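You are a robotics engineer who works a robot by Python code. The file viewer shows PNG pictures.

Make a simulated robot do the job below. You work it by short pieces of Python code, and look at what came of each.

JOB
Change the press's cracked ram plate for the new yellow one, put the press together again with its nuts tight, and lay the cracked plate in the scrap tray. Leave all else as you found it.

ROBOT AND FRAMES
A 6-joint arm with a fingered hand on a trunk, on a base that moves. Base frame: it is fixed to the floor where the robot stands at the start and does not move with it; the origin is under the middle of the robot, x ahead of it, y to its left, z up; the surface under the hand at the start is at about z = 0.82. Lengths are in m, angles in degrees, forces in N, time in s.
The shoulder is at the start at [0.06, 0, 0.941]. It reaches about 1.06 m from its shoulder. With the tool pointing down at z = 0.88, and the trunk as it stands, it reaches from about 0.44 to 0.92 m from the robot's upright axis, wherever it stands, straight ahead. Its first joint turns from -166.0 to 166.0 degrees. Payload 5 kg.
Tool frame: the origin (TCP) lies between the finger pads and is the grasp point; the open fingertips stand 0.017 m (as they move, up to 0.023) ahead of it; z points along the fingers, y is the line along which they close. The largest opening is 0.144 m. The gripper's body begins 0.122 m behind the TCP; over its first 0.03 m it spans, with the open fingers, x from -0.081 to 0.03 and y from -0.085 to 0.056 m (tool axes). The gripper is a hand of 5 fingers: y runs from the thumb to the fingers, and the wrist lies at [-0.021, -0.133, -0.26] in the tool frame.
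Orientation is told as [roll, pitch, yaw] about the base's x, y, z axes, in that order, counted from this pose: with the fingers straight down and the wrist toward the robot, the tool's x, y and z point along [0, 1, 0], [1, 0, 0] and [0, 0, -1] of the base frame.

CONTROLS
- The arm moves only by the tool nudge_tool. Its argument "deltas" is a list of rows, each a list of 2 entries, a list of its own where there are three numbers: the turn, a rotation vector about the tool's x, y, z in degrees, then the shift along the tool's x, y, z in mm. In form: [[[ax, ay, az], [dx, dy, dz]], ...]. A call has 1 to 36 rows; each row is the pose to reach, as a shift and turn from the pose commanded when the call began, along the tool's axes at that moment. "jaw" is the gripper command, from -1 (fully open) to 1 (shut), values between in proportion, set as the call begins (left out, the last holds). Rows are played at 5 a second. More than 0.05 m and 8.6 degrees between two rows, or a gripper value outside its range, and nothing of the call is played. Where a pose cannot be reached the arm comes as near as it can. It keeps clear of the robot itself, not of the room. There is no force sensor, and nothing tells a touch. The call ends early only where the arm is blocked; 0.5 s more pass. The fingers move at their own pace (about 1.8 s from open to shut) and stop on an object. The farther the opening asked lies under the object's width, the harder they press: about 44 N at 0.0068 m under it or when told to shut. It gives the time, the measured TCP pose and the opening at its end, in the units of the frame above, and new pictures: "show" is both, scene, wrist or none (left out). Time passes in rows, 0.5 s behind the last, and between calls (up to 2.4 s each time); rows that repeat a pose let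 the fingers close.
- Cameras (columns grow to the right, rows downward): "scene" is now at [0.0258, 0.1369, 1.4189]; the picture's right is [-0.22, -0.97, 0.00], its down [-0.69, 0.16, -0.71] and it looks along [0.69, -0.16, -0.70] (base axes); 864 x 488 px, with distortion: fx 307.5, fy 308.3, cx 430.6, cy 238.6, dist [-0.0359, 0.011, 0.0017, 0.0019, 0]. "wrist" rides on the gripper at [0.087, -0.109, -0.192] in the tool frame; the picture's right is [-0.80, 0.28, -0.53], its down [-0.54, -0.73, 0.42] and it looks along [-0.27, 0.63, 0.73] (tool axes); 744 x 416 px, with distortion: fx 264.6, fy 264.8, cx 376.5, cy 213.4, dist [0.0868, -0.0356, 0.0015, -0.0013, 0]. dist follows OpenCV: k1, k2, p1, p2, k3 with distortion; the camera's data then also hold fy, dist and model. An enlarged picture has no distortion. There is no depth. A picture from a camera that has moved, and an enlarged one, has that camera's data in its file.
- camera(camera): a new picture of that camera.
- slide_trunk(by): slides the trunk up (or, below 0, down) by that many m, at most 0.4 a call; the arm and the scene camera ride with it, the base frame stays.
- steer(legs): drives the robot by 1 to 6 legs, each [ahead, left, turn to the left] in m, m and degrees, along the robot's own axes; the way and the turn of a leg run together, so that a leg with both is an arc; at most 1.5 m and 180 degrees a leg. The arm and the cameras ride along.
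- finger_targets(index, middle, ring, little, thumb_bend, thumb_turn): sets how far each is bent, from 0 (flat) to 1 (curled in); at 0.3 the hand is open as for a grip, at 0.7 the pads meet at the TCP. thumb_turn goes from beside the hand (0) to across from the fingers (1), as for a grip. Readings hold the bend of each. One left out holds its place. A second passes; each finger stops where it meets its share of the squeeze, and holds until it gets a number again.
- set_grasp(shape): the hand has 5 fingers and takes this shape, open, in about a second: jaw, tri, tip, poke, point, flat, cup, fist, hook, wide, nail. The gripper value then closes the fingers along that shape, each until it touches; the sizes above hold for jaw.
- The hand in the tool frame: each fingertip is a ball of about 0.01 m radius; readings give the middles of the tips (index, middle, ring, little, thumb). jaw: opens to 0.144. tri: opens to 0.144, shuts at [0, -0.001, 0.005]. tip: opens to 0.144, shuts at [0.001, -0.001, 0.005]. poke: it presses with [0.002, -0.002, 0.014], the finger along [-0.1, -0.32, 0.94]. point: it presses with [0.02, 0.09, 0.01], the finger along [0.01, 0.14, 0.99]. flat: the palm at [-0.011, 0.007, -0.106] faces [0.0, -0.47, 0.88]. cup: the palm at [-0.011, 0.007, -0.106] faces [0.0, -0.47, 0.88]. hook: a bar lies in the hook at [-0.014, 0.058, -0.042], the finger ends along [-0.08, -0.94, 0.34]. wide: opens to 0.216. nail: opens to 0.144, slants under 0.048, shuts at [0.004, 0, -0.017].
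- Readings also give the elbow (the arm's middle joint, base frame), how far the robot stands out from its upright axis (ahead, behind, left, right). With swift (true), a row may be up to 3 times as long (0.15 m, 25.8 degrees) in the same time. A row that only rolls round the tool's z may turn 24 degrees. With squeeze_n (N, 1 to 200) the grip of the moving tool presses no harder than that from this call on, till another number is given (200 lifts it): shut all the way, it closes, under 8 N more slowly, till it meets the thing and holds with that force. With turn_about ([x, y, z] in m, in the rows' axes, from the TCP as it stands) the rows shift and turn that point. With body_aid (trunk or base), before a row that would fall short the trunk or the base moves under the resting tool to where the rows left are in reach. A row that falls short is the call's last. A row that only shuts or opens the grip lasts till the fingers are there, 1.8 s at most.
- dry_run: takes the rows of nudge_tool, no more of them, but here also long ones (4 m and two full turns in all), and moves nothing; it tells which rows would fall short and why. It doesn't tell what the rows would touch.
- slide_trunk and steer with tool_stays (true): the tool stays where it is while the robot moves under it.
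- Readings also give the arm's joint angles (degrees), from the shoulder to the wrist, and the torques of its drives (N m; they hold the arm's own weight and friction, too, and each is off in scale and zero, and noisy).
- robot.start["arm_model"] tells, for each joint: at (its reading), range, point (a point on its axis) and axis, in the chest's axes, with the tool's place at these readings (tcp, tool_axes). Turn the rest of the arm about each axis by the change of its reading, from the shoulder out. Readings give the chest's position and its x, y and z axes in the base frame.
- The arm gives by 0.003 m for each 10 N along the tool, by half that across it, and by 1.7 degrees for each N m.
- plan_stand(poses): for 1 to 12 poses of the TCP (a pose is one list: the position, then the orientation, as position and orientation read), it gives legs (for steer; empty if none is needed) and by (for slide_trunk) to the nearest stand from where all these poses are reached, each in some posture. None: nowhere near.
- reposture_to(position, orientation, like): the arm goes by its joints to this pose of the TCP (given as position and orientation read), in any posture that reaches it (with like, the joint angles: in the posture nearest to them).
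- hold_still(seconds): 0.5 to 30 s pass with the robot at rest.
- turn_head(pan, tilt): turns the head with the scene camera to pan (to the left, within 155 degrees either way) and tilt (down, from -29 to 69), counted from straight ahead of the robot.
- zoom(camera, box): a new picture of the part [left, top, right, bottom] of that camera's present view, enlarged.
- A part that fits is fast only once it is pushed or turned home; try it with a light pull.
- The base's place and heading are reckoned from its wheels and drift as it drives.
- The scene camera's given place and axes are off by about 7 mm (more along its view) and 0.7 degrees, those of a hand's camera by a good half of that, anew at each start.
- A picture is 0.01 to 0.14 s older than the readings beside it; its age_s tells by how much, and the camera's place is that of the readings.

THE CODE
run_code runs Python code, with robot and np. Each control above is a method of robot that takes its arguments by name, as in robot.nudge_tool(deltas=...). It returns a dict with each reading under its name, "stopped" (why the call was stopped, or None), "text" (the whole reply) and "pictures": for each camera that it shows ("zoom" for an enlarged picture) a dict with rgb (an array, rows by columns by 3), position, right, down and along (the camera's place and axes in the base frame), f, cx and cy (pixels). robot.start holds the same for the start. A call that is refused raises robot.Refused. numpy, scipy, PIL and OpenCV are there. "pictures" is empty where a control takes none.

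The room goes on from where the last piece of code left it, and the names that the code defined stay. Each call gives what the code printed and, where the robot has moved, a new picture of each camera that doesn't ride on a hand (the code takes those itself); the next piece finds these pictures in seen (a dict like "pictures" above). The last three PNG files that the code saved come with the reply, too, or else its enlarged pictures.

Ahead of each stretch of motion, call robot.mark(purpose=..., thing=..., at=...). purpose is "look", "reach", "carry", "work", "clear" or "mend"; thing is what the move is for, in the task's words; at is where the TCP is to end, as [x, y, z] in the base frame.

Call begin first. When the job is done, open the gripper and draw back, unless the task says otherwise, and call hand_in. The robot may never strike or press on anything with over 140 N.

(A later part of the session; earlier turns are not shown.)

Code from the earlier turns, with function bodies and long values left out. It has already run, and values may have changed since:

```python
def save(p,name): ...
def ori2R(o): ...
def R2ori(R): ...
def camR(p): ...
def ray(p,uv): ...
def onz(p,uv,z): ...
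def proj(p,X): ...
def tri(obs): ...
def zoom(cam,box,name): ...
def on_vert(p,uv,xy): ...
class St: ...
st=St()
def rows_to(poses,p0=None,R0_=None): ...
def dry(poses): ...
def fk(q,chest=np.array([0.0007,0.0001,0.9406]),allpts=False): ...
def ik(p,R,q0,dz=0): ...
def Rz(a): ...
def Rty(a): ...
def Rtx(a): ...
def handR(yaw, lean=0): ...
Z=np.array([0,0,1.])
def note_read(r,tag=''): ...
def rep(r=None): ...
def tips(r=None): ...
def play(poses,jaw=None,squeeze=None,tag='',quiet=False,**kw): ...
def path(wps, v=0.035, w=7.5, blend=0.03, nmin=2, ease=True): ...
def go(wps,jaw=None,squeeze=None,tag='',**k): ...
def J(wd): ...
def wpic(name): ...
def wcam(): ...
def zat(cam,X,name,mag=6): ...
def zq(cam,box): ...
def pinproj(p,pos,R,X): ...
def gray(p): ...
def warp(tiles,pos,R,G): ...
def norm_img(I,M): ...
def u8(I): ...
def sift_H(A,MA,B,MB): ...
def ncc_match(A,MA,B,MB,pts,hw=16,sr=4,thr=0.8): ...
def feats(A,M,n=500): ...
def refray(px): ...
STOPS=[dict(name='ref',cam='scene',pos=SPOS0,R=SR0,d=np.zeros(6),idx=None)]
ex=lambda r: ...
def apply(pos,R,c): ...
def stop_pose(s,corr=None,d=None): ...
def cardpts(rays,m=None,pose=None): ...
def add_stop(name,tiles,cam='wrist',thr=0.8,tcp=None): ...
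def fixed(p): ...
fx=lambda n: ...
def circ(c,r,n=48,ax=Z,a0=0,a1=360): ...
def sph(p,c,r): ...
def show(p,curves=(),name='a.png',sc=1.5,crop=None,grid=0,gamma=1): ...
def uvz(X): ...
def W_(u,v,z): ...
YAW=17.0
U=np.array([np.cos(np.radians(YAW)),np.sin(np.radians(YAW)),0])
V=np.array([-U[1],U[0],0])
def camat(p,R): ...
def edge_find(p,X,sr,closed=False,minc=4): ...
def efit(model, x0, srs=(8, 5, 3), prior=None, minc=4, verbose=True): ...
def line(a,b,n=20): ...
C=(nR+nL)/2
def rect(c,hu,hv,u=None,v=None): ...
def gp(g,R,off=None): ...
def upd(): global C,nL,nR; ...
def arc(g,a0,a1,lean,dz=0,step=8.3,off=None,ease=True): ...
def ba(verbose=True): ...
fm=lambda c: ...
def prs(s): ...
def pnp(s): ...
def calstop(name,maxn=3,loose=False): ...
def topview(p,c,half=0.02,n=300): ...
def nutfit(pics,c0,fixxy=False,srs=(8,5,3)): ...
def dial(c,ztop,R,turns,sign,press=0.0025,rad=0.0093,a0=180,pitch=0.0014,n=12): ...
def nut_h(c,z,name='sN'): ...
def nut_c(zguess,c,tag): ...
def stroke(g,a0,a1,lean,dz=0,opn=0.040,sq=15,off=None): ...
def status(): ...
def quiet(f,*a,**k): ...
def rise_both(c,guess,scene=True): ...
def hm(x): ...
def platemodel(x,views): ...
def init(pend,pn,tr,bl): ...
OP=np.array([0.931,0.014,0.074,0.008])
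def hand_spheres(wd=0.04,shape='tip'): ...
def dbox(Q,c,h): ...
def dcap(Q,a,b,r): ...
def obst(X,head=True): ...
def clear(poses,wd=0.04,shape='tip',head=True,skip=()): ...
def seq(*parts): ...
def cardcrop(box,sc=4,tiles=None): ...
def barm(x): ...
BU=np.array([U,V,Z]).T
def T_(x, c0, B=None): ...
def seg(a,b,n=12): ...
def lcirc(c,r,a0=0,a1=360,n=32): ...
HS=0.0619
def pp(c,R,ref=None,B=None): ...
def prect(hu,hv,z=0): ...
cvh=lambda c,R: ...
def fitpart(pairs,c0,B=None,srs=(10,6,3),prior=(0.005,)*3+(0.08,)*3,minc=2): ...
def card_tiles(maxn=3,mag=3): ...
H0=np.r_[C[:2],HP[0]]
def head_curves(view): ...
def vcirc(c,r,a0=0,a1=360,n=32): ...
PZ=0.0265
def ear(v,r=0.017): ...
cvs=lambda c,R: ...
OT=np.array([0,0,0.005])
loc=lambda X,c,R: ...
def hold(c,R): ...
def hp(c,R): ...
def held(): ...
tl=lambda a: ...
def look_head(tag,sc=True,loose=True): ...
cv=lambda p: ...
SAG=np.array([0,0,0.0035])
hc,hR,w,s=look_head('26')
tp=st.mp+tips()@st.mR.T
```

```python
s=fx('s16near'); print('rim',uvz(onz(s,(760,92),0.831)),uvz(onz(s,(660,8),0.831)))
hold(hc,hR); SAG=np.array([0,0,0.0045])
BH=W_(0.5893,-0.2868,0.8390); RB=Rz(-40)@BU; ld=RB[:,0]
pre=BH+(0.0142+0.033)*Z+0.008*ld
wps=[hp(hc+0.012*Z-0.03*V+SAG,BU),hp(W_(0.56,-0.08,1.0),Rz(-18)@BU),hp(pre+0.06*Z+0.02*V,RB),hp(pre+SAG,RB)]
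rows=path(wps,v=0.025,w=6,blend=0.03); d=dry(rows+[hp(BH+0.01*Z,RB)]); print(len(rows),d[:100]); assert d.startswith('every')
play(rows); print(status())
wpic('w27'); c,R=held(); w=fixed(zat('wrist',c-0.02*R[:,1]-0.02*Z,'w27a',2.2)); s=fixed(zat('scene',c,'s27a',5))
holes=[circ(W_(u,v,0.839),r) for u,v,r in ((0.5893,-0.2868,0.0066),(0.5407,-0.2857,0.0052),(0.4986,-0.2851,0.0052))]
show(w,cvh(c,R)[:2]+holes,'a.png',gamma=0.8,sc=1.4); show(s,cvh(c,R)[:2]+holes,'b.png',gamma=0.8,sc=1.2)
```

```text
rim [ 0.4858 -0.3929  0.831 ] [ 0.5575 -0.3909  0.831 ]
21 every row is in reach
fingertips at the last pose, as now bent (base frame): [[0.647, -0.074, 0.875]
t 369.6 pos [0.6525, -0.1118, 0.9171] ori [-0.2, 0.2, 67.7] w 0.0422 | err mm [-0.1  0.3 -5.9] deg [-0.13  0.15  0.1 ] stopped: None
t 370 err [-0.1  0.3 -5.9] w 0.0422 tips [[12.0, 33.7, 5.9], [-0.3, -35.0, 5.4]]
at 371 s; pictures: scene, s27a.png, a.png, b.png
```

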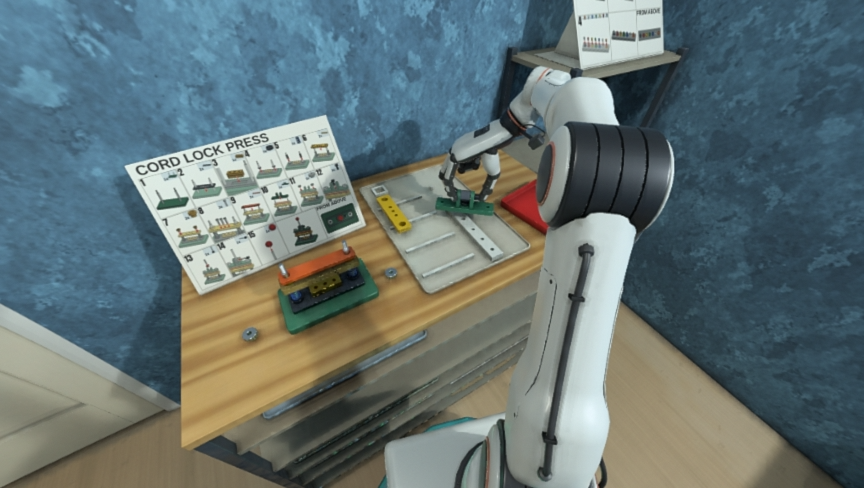

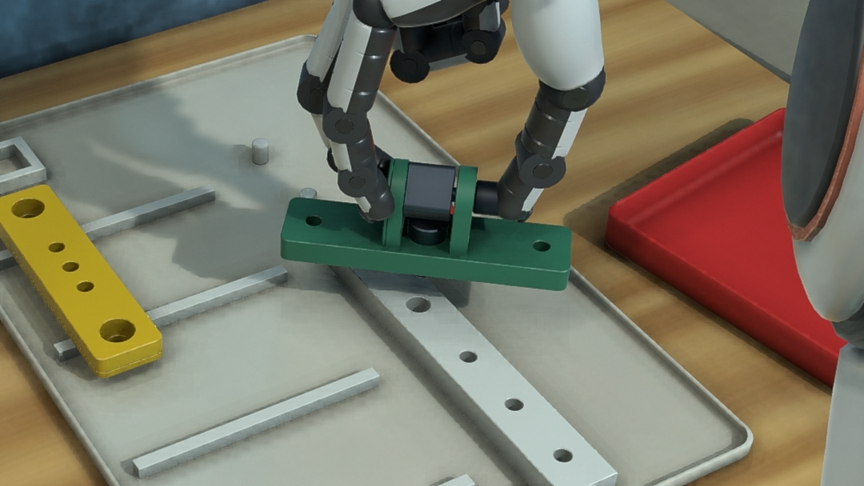

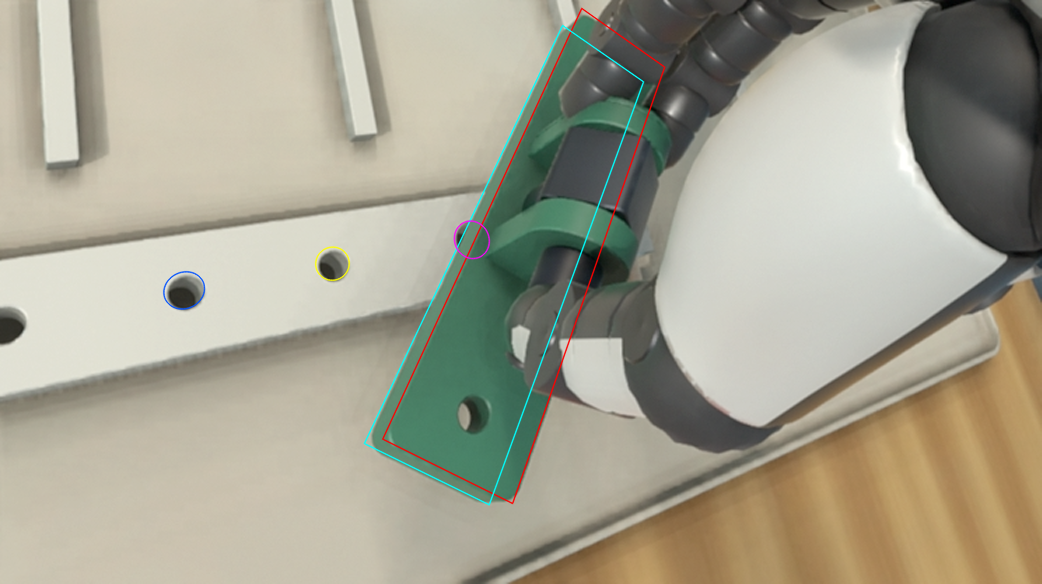

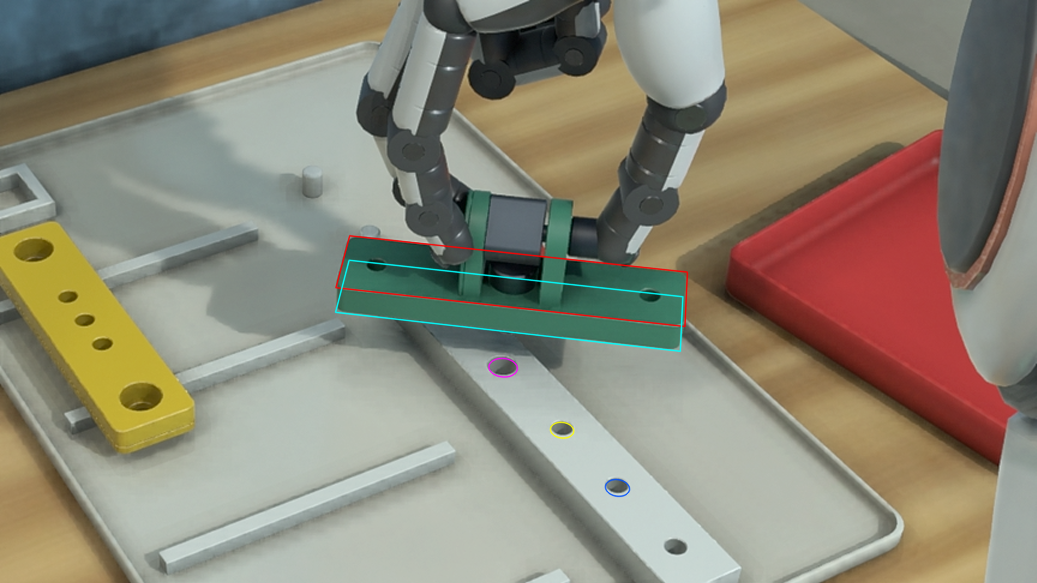

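```python
hc,hR=fitpart([(w,head_curves('w')),(s,head_curves('scene'))],*held(),srs=(8,5,3)); pp(hc,Rz(40)@hR,BH); hold(hc,hR)
def barm(x):
    out=[]; z=x[8]
    for p in (s,fx('s16near'),fx('w0c')): out.append((p,circ(W_(x[0],x[1],z),x[6],30)))
    for p in (w,s,fx('s16near')): out+=[(p,circ(W_(x[2],x[3],z),x[7],30)),(p,circ(W_(x[4],x[5],z),x[7],30))]
    return out
xb=efit(barm,[0.5893,-0.2868,0.5407,-0.2857,0.4986,-0.2851,0.0066,0.005,0.839],srs=(5,3)); print(xb)
BH=W_(xb[0],xb[1],xb[8])
e=st.mp-st.p; e[2]=-0.0045
def tgt(h,dl=0): 
    p,R=hp(BH+(0.0142+h)*Z+dl*ld,RB); return (p-np.array([0,0,e[2]]),R)
play([tgt(0.028,0.007),tgt(0.022,0.004),tgt(0.018,0.0015),tgt(0.015,0)]); print(status())
hc,hR,w,s=look_head('28'); pp(hc,Rz(40)@hR,BH); tipc=hc+hR@np.array([0,0,-0.0142-0.011]); print('plunger tip',uvz(tipc-BH))
show(s,cvh(hc,hR)[:2]+[circ(BH,xb[6]),circ(tipc,0.0056)],'b.png',gamma=0.8,sc=2,crop=(200,100,660,380))
```

```text
fit: n 186 med|res| 0.27
pos uvz [ 0.0062 -0.0055  0.0455] tilt about u,v,z deg [0.14 0.84 0.35]
fit: n 270 med|res| 0.3
[ 0.5901 -0.2871  0.5412 -0.2863  0.4992 -0.2857  0.0065  0.0047  0.8392]
t 374.6 pos [0.6446, -0.1092, 0.9012] ori [-0.9, 0.2, 67.5] w 0.0427 | err mm [-0.7 -1.1 -4.3] deg [0.19 0.07 0.15] stopped: None
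t 375 err [-0.7 -1.1 -4.3] w 0.0427 tips [[13.0, 34.0, 5.9], [-0.6, -36.0, 4.9]]
fit: n 185 med|res| 0.29
pos uvz [-0.001  -0.0007  0.0285] tilt about u,v,z deg [0.27 0.07 0.42]
plunger tip [-0.0009 -0.0006  0.0033]
at 377 s; pictures: scene, w28a.png, s28a.png, b.png
```

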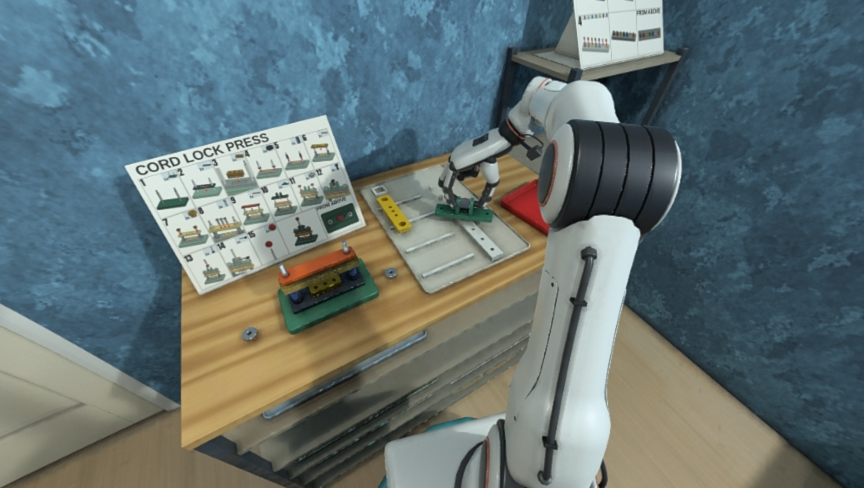

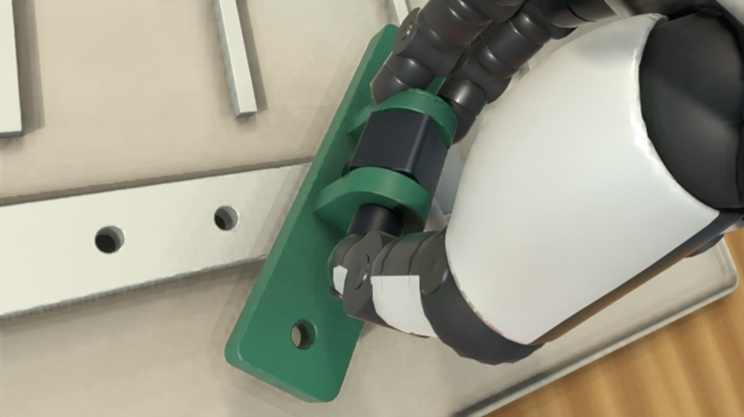

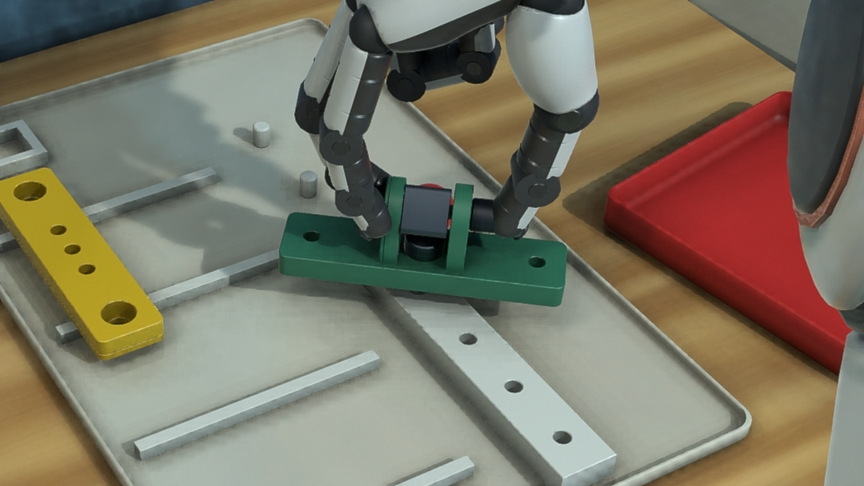

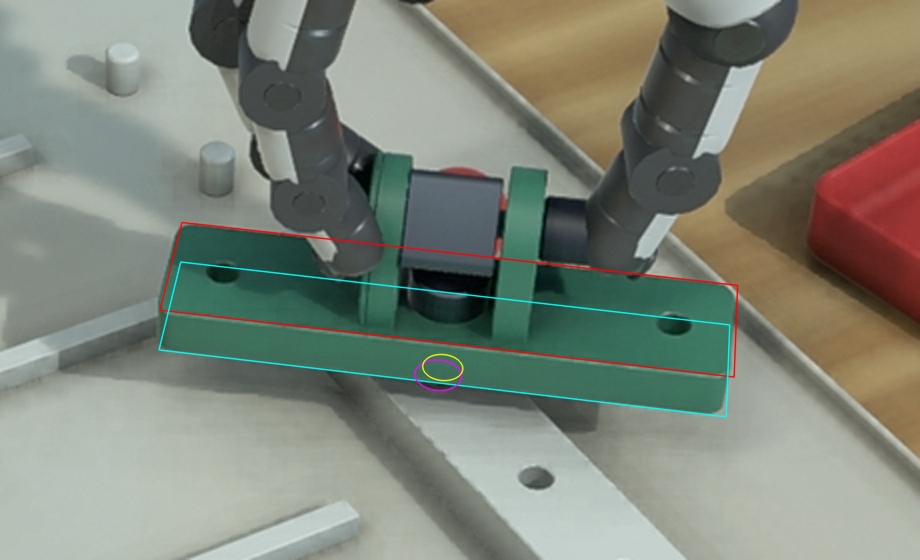

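```python
p_=st.p+0.0010*U+0.0007*V
play([(p_-d*Z,st.R) for d in (0.001,0.003,0.006,0.009)]); print(status())
hc,hR,w,s=look_head('29'); pp(hc,Rz(40)@hR,BH)
h=hc[2]-BH[2]-0.0142
if h<0.008:
    p_=st.p.copy(); tot=h+0.0042
    play([(p_-tot*t*Z,st.R) for t in (0.35,0.7,1)]); print(status(),st.r['joint torques'])
    hc,hR,w,s=look_head('30'); pp(hc,Rz(40)@hR,BH)
```

```text
t 380.7 pos [0.6465, -0.1082, 0.8928] ori [-0.8, 0.2, 67.5] w 0.0422 | err mm [ 0.4 -1.1 -3.7] deg [0.23 0.16 0.15] stopped: None
t 381 err [ 0.4 -1.1 -3.7] w 0.0422 tips [[13.0, 34.0, 5.9], [-0.6, -36.0, 4.9]]
fit: n 185 med|res| 0.31
pos uvz [ 0.0019 -0.0004  0.0186] tilt about u,v,z deg [0.12 0.67 0.77]
t 385.4 pos [0.6483, -0.1077, 0.8858] ori [-0.9, 0.1, 67.4] w 0.0423 | err mm [ 2.2 -0.6 -2.1] deg [0.28 0.03 0.05] stopped: None
t 385 err [ 2.2 -0.6 -2.1] w 0.0423 tips [[13.0, 34.0, 5.9], [-0.6, -36.0, 4.9]] [-0.41, -40.57, 0.18, -23.42, 3.81, 1.01, -0.07]
fit: n 181 med|res| 0.22
pos uvz [ 0.0002 -0.0004  0.0147] tilt about u,v,z deg [0.08 1.04 0.46]
at 388 s; pictures: scene, s29a.png, w30a.png, s30a.png
```

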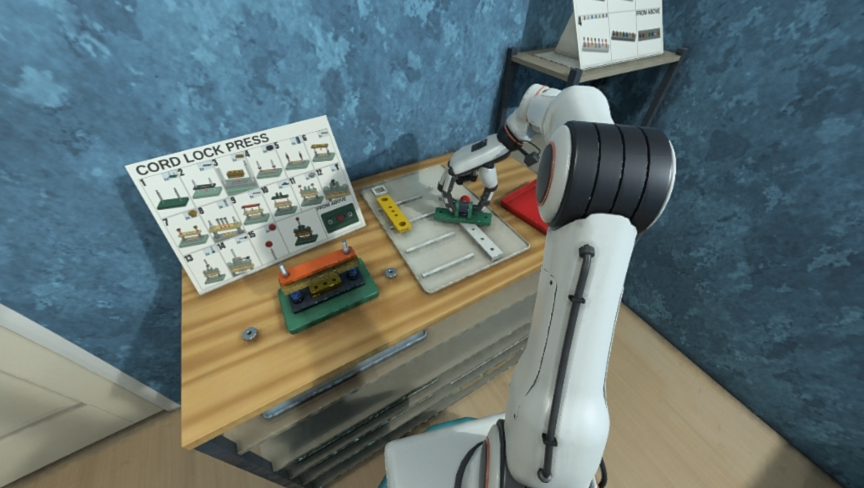

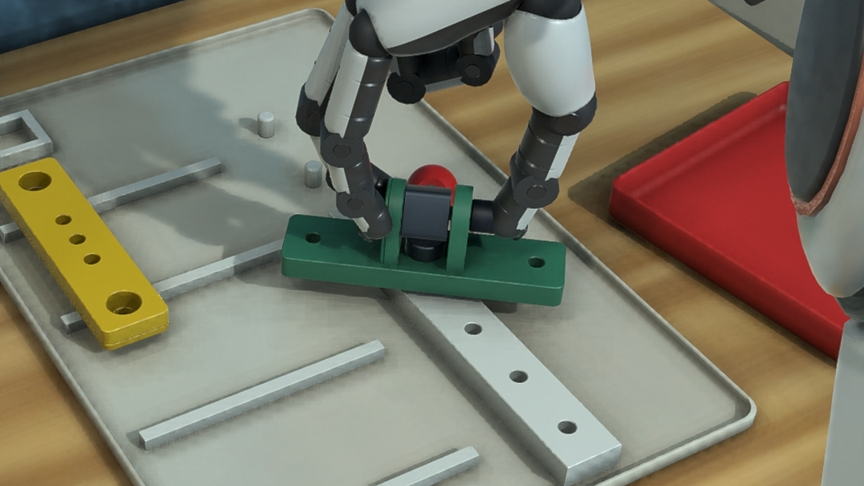

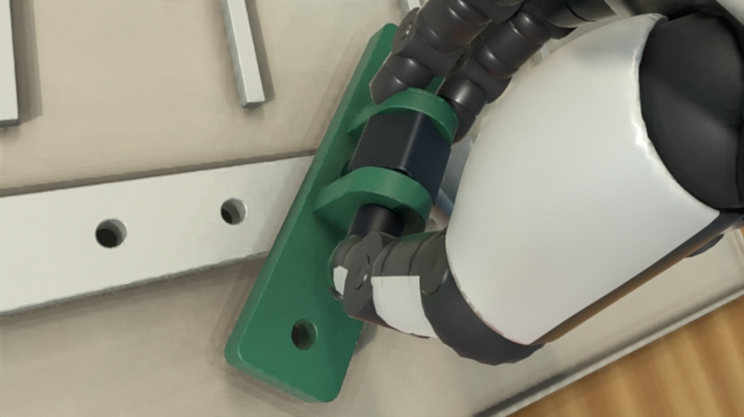

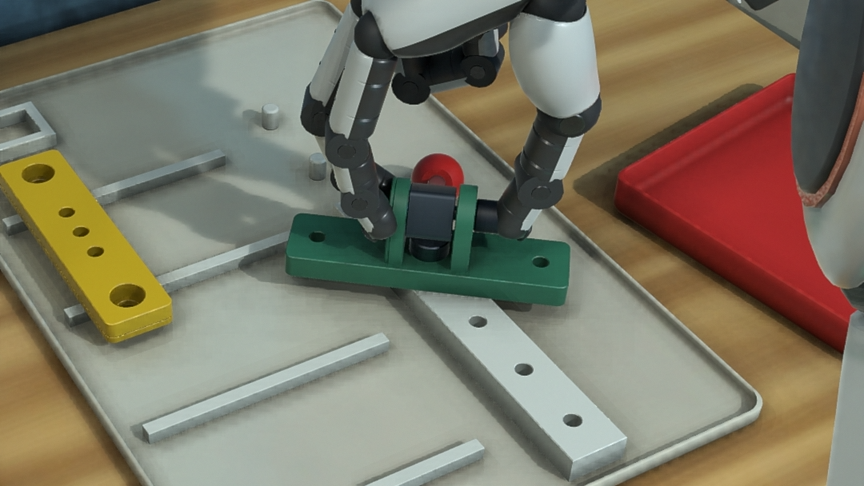

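```python
robot.mark(purpose='clear',thing='head of the press',at=[float(x) for x in st.p+0.04*Z])
play([(st.p-0.0015*Z,st.R),(st.p-0.0015*Z,st.R)],jaw=J(0.074),quiet=True); print(status())
HEADREST_TCP=(st.mp.copy(),st.mR.copy())
go([(st.p+0.045*Z,st.R)],v=0.025)
w=fixed(zat('wrist',hc,'w31a',2.4)); s=fixed(zat('scene',hc,'s31a',5))
hc,hR=fitpart([(w,head_curves('w')),(s,head_curves('scene'))],hc,hR,srs=(8,5,3)); pp(hc,Rz(40)@hR,BH); HEADREST=(hc.copy(),hR.copy())
R17=handR(YAW,0); gO=np.r_[C[:2],0.9277]
robot.mark(purpose='reach',thing='orange plate of the press',at=[float(x) for x in gp(gO,R17,OT)[0]])
go([gp(W_(0.56,-0.15,0.99),handR(YAW+30,0),OT),gp(gO+0.075*Z-0.07*V,handR(YAW+5,0),OT),gp(gO+0.045*Z,R17,OT)],jaw=J(0.045))
calstop('w32'); upd()
O0=np.r_[C[:2],OP[0]]
w=fixed(zat('wrist',O0,'w32a',2.5)); s=fixed(zat('scene',O0,'s32a',6))
cv=[O0+prect(OP[1],OP[2])@BU.T,O0+prect(OP[1],OP[2],-OP[3])@BU.T,circ(O0+HS*V,0.0066),circ(O0-HS*V,0.0066)]
show(w,cv,'a.png',gamma=0.8,sc=1.4); show(s,cv,'b.png',gamma=0.8,sc=1.2)
```

```text
t 390 err [ 0.5 -1.2 -1. ] w 0.0744 tips [[12.3, 46.8, 5.3], [0.5, -49.1, 3.6]]
t 391.4 pos [0.6457, -0.1072, 0.9319] ori [-0.8, 0.1, 67.5] w 0.0744 | err mm [-0.4 -0.1  0.5] deg [0.32 0.12 0.15] stopped: None
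fit: n 185 med|res| 0.27
pos uvz [ 0.0017 -0.0009  0.0135] tilt about u,v,z deg [0.23 0.67 0.68]
t 395.5 pos [0.4817, 0.2613, 0.9764] ori [0.1, 0.1, 17.2] w 0.042 | err mm [ 1.  -1.7 -1.3] deg [0.07 0.12 0.2 ] stopped: None
w32 card pts 284
scene [ 0.12  0.3  -0.14 -0.38  6.37 21.37] sd [0.07 0.08 0.05 1.   1.03 1.12]
wrist [ 0.15  0.26 -0.16  2.48  5.39 -1.46] sd [0.04 0.04 0.04 0.29 0.32 0.57]
  w30 [ 0.08  0.   -0.04  0.63 -1.21  0.49] rms px 0.05 loose
  w32 [-0.03 -0.   -0.04 -0.11  0.25 -0.26] rms px 0.09 
nR [0.4988 0.2039 0.9705] nL [0.4626 0.3222 0.9702] 0.1237932263050109 17.011166356214556
at 396 s; pictures: scene, s32a.png, a.png, b.png
```

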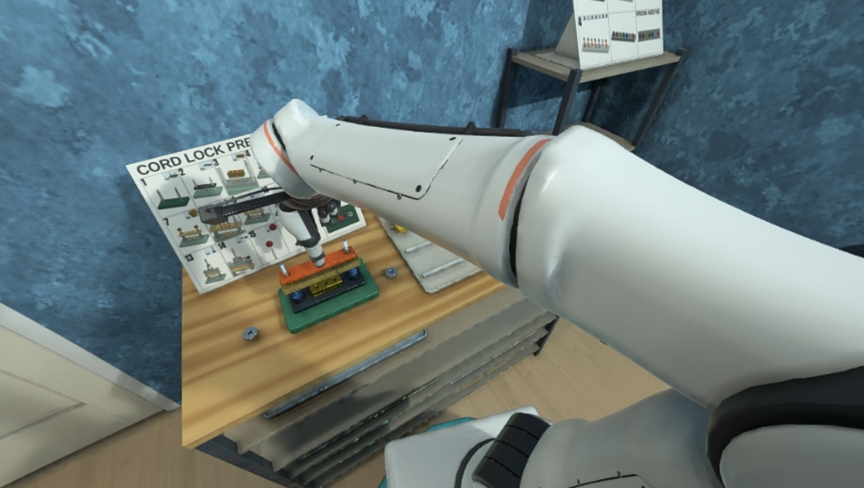

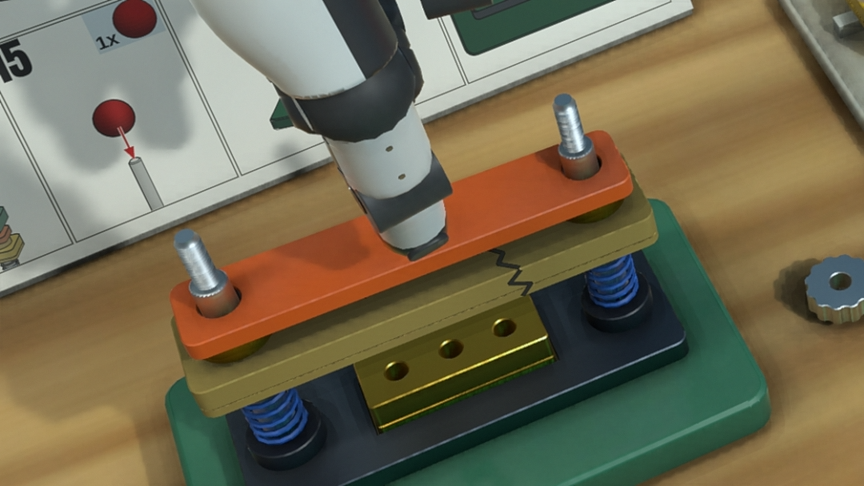

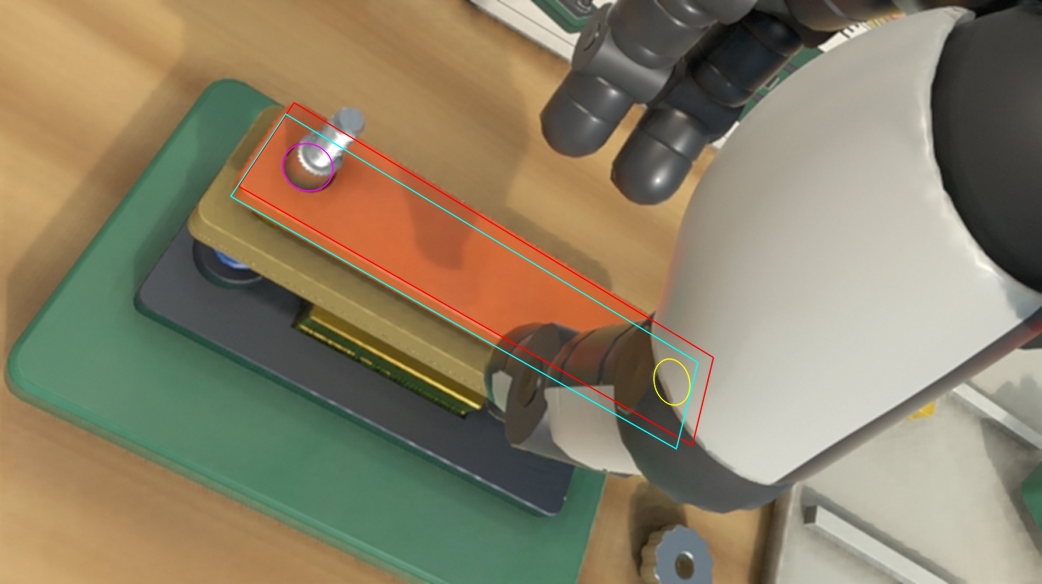

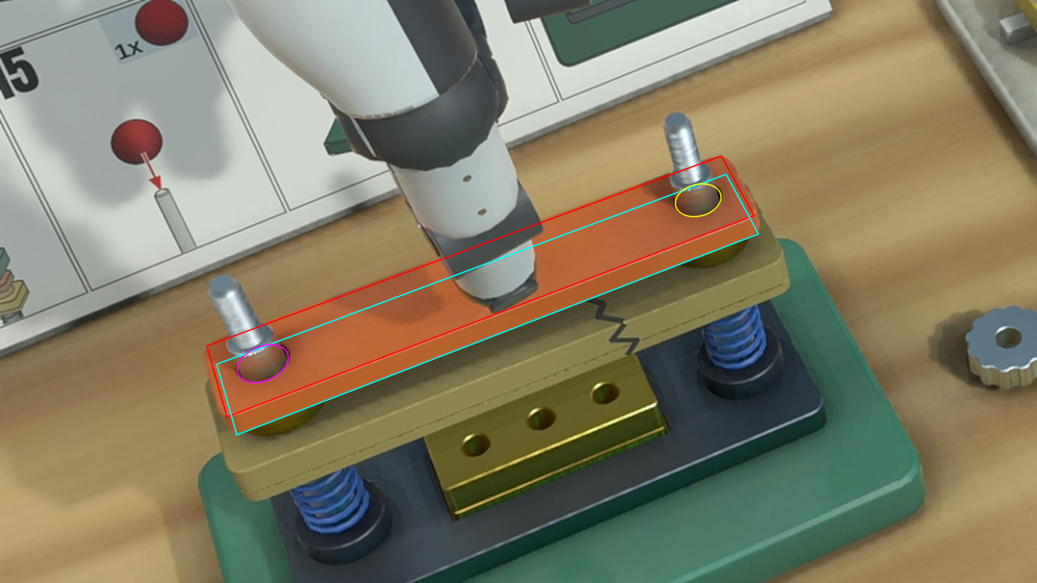

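```python
def om(x):
    zt,hu,hv,th,r,du,dv=x; c=np.r_[C[:2],zt]+du*U+dv*V; W=lambda k:c+k@BU.T; out=[]
    out+=[(w,W(k)) for k in (seg([-hu,0,0],[-hu,0.065,0]),seg([-hu,0,-th],[-hu,0.065,-th]),seg([hu,-0.03,0],[hu,0.05,0]),seg([-0.009,hv,0],[0.009,hv,0]),lcirc([0,HS,0],r,100,280))]
    for p in (s,fx('s26a')):
        out+=[(p,W(k)) for k in (seg([-hu,-0.065,0],[-hu,0.065,0],24),seg([-hu,-0.065,-th],[-hu,0.065,-th],24),seg([hu,0.02,0],[hu,0.05,0]),seg([-0.009,hv,0],[0.009,hv,0]),seg([-0.009,-hv,0],[0.009,-hv,0]),lcirc([0,HS,0],r,100,260),lcirc([0,-HS,0],r,100,260))]
    return out
x=efit(om,[0.931,0.014,0.074,0.008,0.0066,0,0],srs=(5,3),minc=2); print(x); OP=x[:4].copy(); OHR=x[4]; O0=np.r_[C[:2],OP[0]]
gO=np.r_[C[:2],OP[0]-0.0032]
go([gp(gO+0.015*Z,R17,OT),gp(gO+0.0007*Z,R17,OT)],v=0.012,blend=0.005)
tp=st.mp+tips()@st.mR.T; print(loc(tp[[0,1,4]],O0,BU))
play([(st.p,st.R)],jaw=1,squeeze=22)
tp=st.mp+tips()@st.mR.T; print(loc(tp[[0,1,4]],O0,BU))
```

```text
fit: n 376 med|res| 0.23
[ 0.9312  0.015   0.0756  0.007   0.0068 -0.0001 -0.0001]
t 397.0 pos [0.4799, 0.2625, 0.9335] ori [0.1, 0.1, 17.2] w 0.042 | err mm [-0.8 -0.6 -0.2] deg [0.07 0.12 0.2 ] stopped: None
[[31.7, 13.6, -4.6], [30.8, -11.9, -3.2], [-35.3, -1.1, -2.6]]
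t 398.5 pos [0.4801, 0.2625, 0.9339] ori [0.1, 0.0, 17.2] w 0.0194 | err mm [-0.6 -0.6  0.2] deg [0.1  0.03 0.2 ] stopped: None
[[19.9, 11.7, -2.7], [21.3, -12.9, -2.7], [-21.8, -1.3, -1.6]]
at 399 s; pictures: scene
```

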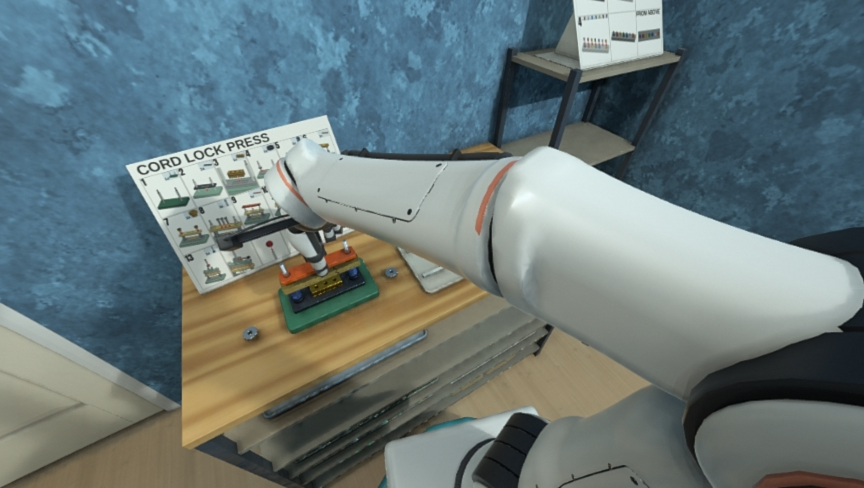

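```python
def plate_curves(D,view,hole=None,flip=1):
    hu,hv,th=D[1:4]; e=hu-0.006
    if view=='w':
        cs=[seg([-hu,0.02,0],[-hu,hv-0.008,0]),seg([-hu,0.02,-th],[-hu,hv-0.008,-th]),seg([hu,0.03,0],[hu,0.05,0]),seg([-e,hv,0],[e,hv,0]),seg([-e,hv,-th],[e,hv,-th])]
        if hole: cs.append(lcirc([0,HS,0],hole))
    else:
        cs=[]
        for sg in (1,-1):
            cs+=[seg([-hu,sg*0.025,0],[-hu,sg*(hv-0.008),0]),seg([-hu,sg*0.025,-th],[-hu,sg*(hv-0.008),-th]),seg([hu,sg*0.03,0],[hu,sg*0.05,0]),seg([-e,sg*hv,0],[e,sg*hv,0])]
            if hole: cs.append(lcirc([0,sg*HS,0],hole))
    return cs
def cvp(D,c,R,hole): return [c+k@R.T for k in (prect(D[1],D[2]),prect(D[1],D[2],-D[3]),lcirc([0,HS,0],hole),lcirc([0,-HS,0],hole))]
def look_plate(D,hole,tag,sc=True,holefit=False,card=True,srs=(10,6,3)):
    if card: quiet(calstop,'w'+tag,2,loose=True)
    c,R=held()
    w=fixed(zat('wrist',c+0.035*R[:,1],'w'+tag+'a',3.5)); prs_=[(w,plate_curves(D,'w',hole if holefit else None))]; s=None
    if sc: s=fixed(zat('scene',c,'s'+tag+'a',6)); prs_.append((s,plate_curves(D,'s',hole if holefit else None)))
    c,R=fitpart(prs_,c,R,srs=srs); return c,R,w,s
hold(O0,BU)
OREST=W_(0.709,-0.212,0.8315+OP[3])
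robot.mark(purpose='carry',thing='orange plate of the press',at=[float(x) for x in hp(OREST,Rz(90)@BU)[0]])
p_=st.p.copy(); play([(p_+d*Z,st.R) for d in (0.002,0.005,0.009,0.013)]); print(status())
c,R,w,s=look_plate(OP,OHR,'33'); pp(c,R,O0)
show(w,cvp(OP,c,R,OHR),'a.png',gamma=0.8,sc=1.2); show(s,cvp(OP,c,R,OHR),'b.png',gamma=0.8,sc=1.2)
```

```text
t 399.8 pos [0.4795, 0.262, 0.9474] ori [0.1, 0.1, 17.2] w 0.0085 | err mm [-1.2 -1.1  0.7] deg [0.07 0.12 0.2 ] stopped: None
t 400 err [-1.2 -1.1  0.7] w 0.0085 tips [[11.0, 9.6, 4.4], [1.3, -0.1, -0.6]]
fit: n 80 med|res| 0.28
pos uvz [-0.0001  0.0008  0.0092] tilt about u,v,z deg [ -0.56 -13.87   0.18]
at 400 s; pictures: scene, s33a.png, a.png, b.png
```

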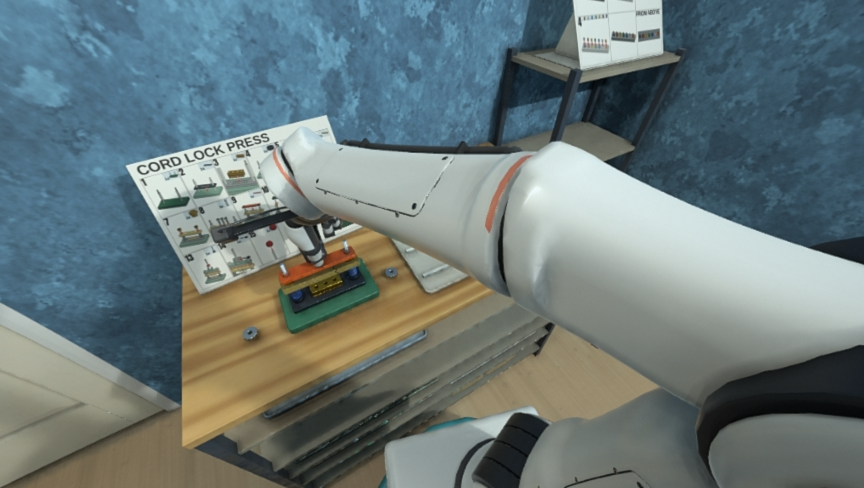

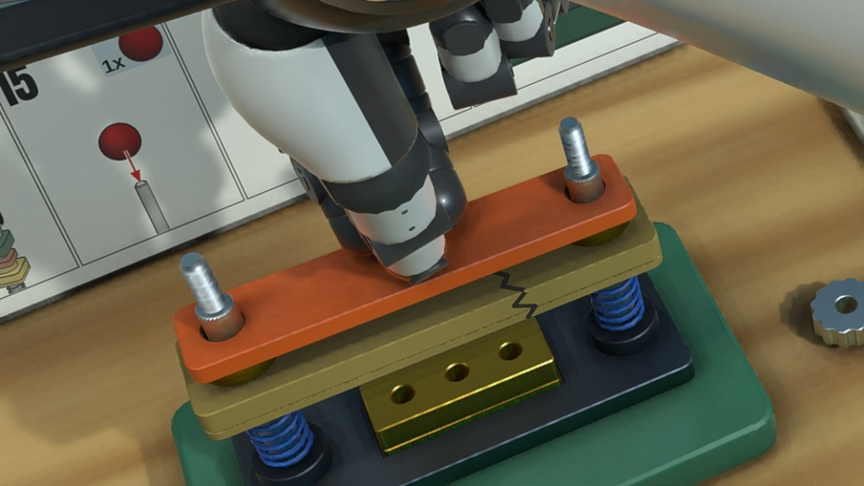

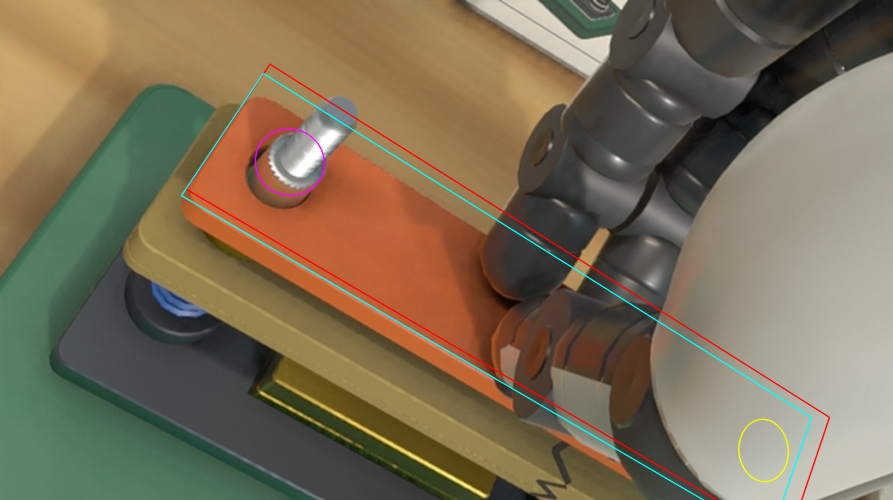

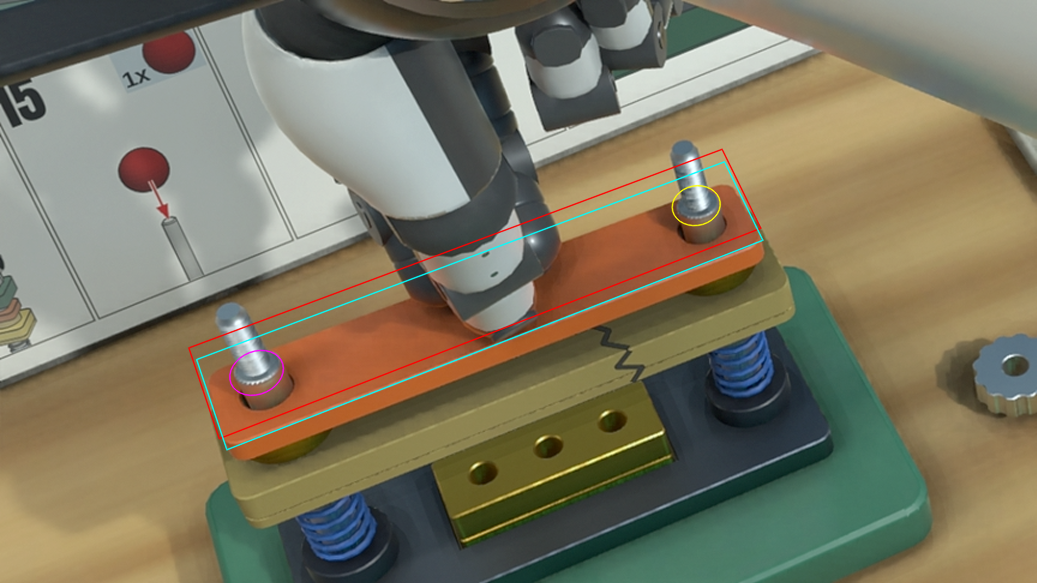

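```python
robot.mark(purpose='mend',thing='orange plate of the press',at=[float(x) for x in gp(np.r_[C[:2],0.9253],R17,OT)[0]])
gO=np.r_[C[:2],0.9250]+0.001*U+0.0005*V
play([(st.p,st.R)]+path([gp(gO,R17,OT)],v=0.008),jaw=J(0.044))
tp=st.mp+tips()@st.mR.T; print(loc(tp[[0,1,4]],O0,BU))
play([(st.p,st.R)],jaw=1,squeeze=14)
tp=st.mp+tips()@st.mR.T; print(loc(tp[[0,1,4]],O0,BU))
hold(O0,BU); c,R,w,s=look_plate(OP,OHR,'34'); pp(c,R,O0)
w=fixed(zat('wrist',O0,'w34b',6))
show(w,cvp(OP,c,R,OHR)+[sph(w,tp[0],0.01),sph(w,tp[4],0.01)],'a.png',gamma=0.7,sc=1.3)
```

```text
t 402.1 pos [0.4798, 0.2631, 0.9307] ori [0.1, 0.1, 17.2] w 0.0445 | err mm [-1.7 -0.7  0.7] deg [0.07 0.12 0.2 ] stopped: None
[[31.0, 12.3, -7.1], [30.7, -12.3, -5.0], [-33.7, 0.7, -4.4]]
t 403.4 pos [0.4815, 0.2622, 0.9306] ori [0.1, -0.1, 17.2] w 0.0261 | err mm [-0.  -1.6  0.6] deg [ 0.12 -0.07  0.2 ] stopped: None
[[22.9, 10.7, -5.6], [23.1, -12.2, -5.8], [-20.8, -0.8, -4.1]]
fit: n 162 med|res| 0.16
pos uvz [-0.001   0.0003  0.0014] tilt about u,v,z deg [0.04 0.45 0.06]
at 404 s; pictures: scene, s34a.png, w34b.png, a.png
```

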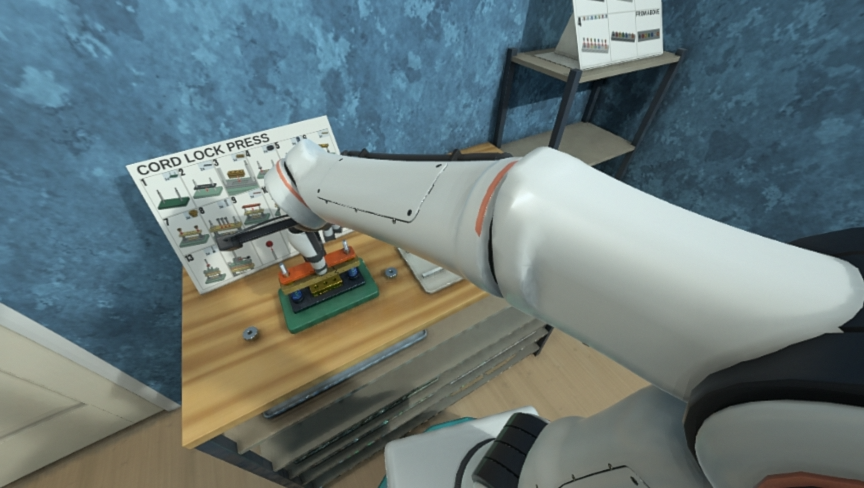

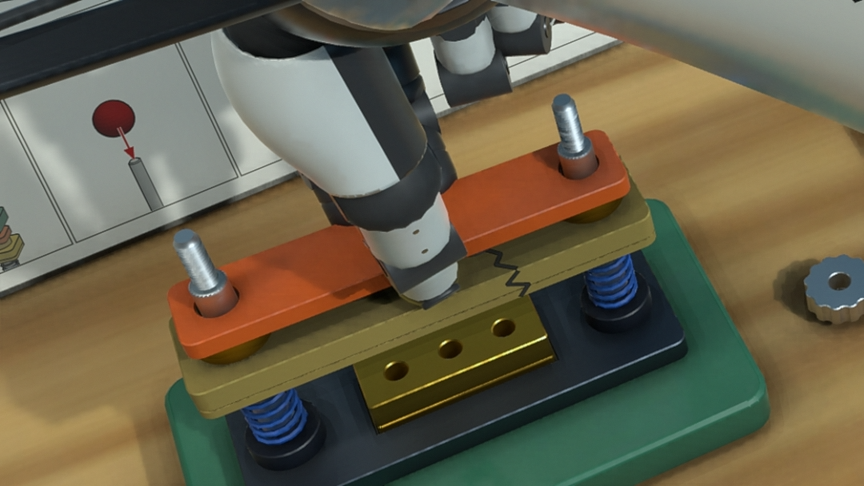

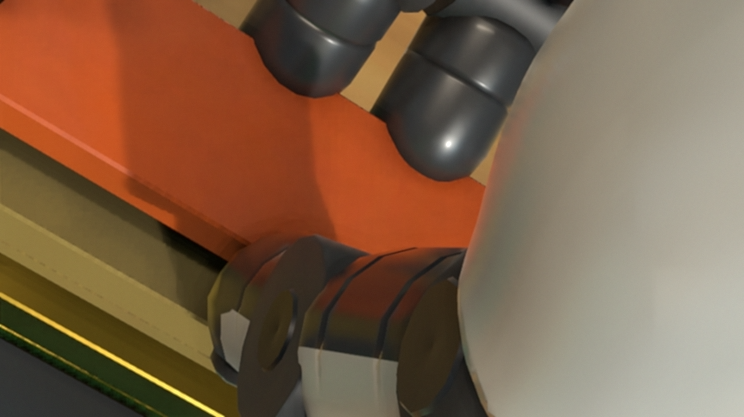

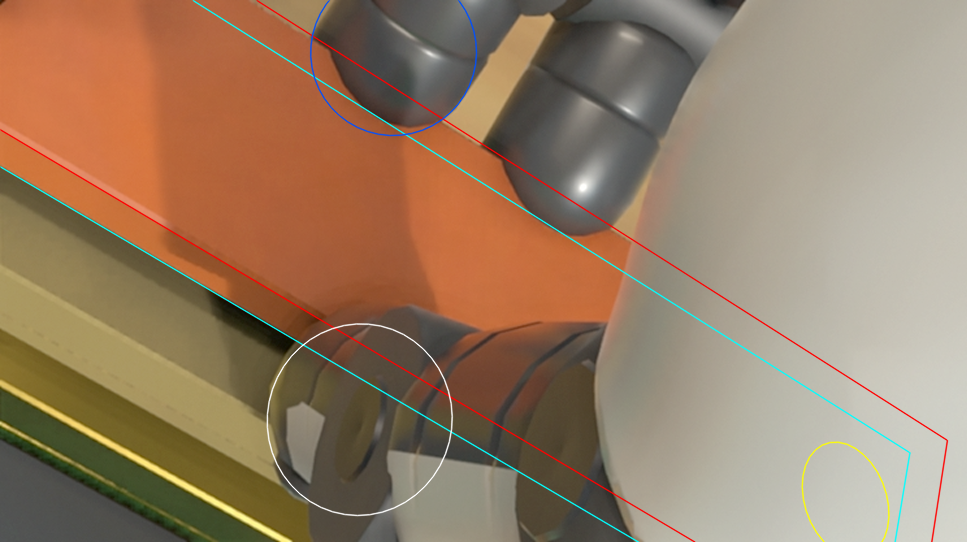

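```python
prs(STOPS[-1]); print(tips(), st.r['bend'])
def tipsw(p): return p['tcp'][0]+p['tips']@p['tcp'][1].T
p=fx('s23a'); t_=tipsw(p); show(p,[sph(p,t_[i],0.01) for i in (0,1,4)],'a.png',gamma=0.55,sc=2.4,crop=(120,0,580,230))
p=fx('s34a'); t_=tipsw(p); show(p,[sph(p,t_[i],0.01) for i in (0,1,4)],'b.png',gamma=0.6,sc=3,crop=(280,120,560,340))
p=fx('s14a'); t_=tipsw(p); show(p,[sph(p,t_[i],0.01) for i in (0,4)],'c.png',gamma=0.55,sc=3.5,crop=(280,150,560,310))
```

```text
w34 [-0.03 -0.03 -0.08  0.58  0.02 -1.35] rms px 0.13 loose
[[ 0.0117  0.0225  0.005 ]
 [-0.0112  0.0226  0.0052]
 [-0.0346 -0.0093 -0.0802]
 [-0.0521 -0.0113 -0.0891]
 [ 0.0003 -0.0213  0.0034]] [0.64, 0.63, 0.96, 0.97, 0.63, 1.0]
at 404 s; pictures: a.png, b.png, c.png
```

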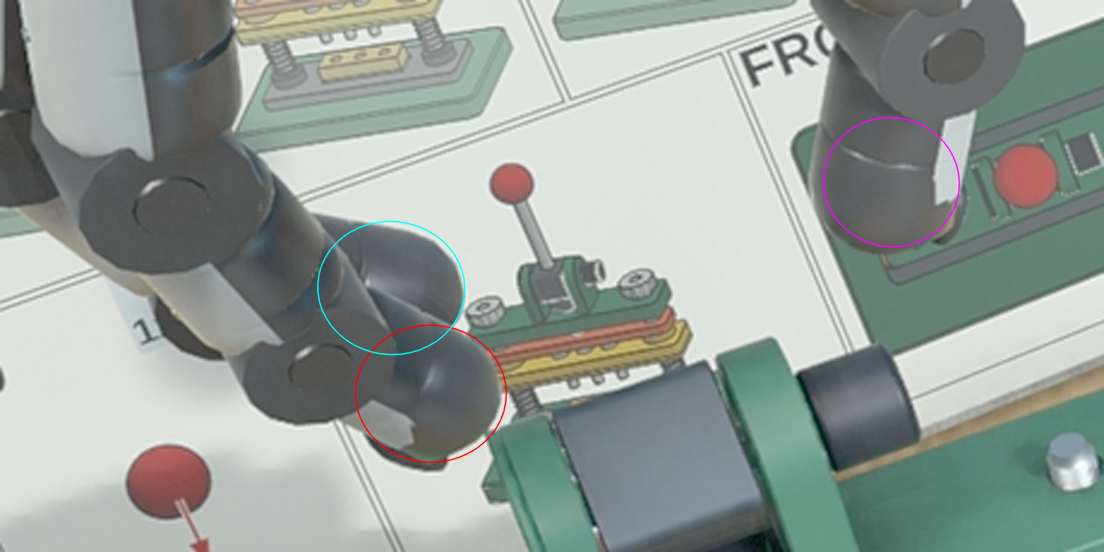

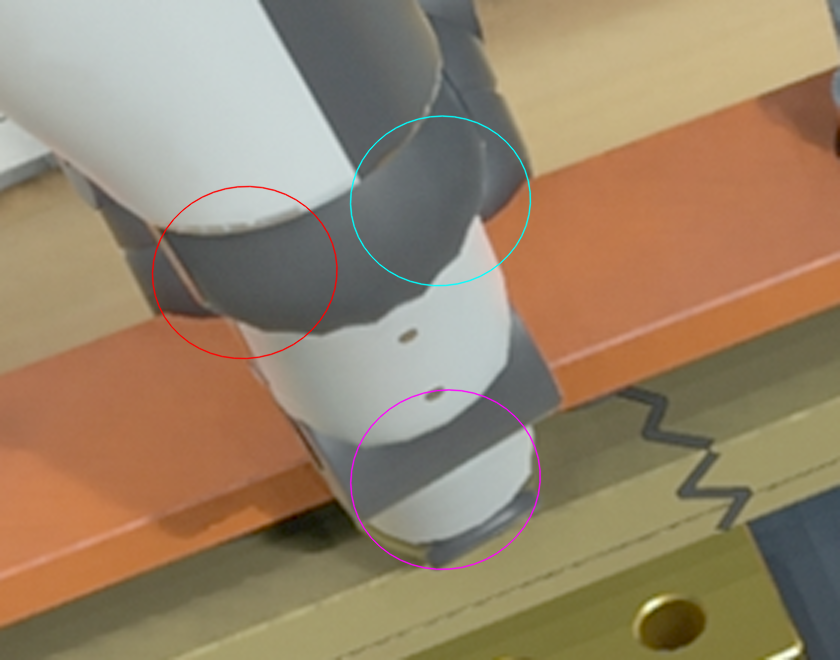

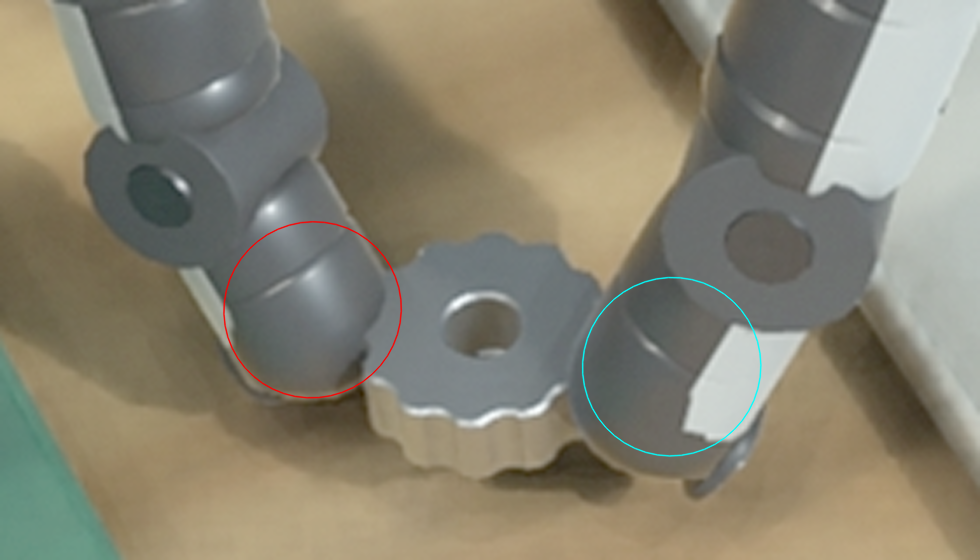

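```python
robot.mark(purpose='carry',thing='orange plate of the press',at=[float(x) for x in hp(OREST,Rz(90)@BU)[0]])
p_=st.p+0.0008*V; play([(p_+d*Z,st.R) for d in (0.002,0.005,0.009,0.013)]); print(status())
c,R,w,s=look_plate(OP,OHR,'35'); pp(c,R,O0); tp=st.mp+tips()@st.mR.T; print(loc(tp[[0,1,4]],c,R))
show(w,cvp(OP,c,R,OHR),'a.png',gamma=0.8,sc=1.2); show(s,cvp(OP,c,R,OHR),'b.png',gamma=0.8,sc=1.2)
```

```text
t 405.4 pos [0.4807, 0.265, 0.9432] ori [0.1, 0.1, 17.1] w 0.0209 | err mm [-0.6  0.4  0.2] deg [0.07 0.12 0.1 ] stopped: None
t 405 err [-0.6  0.4  0.2] w 0.0209 tips [[11.7, 16.8, 4.5], [-0.5, -14.4, 1.8]]
fit: n 72 med|res| 0.53
pos uvz [0.0068 0.0004 0.0025] tilt about u,v,z deg [ 0.81 -3.45 -1.65]
[[10.4, 13.5, 4.1], [13.3, -11.4, 3.7], [-20.2, 0.4, 8.9]]
at 405 s; pictures: scene, s35a.png, a.png, b.png
```

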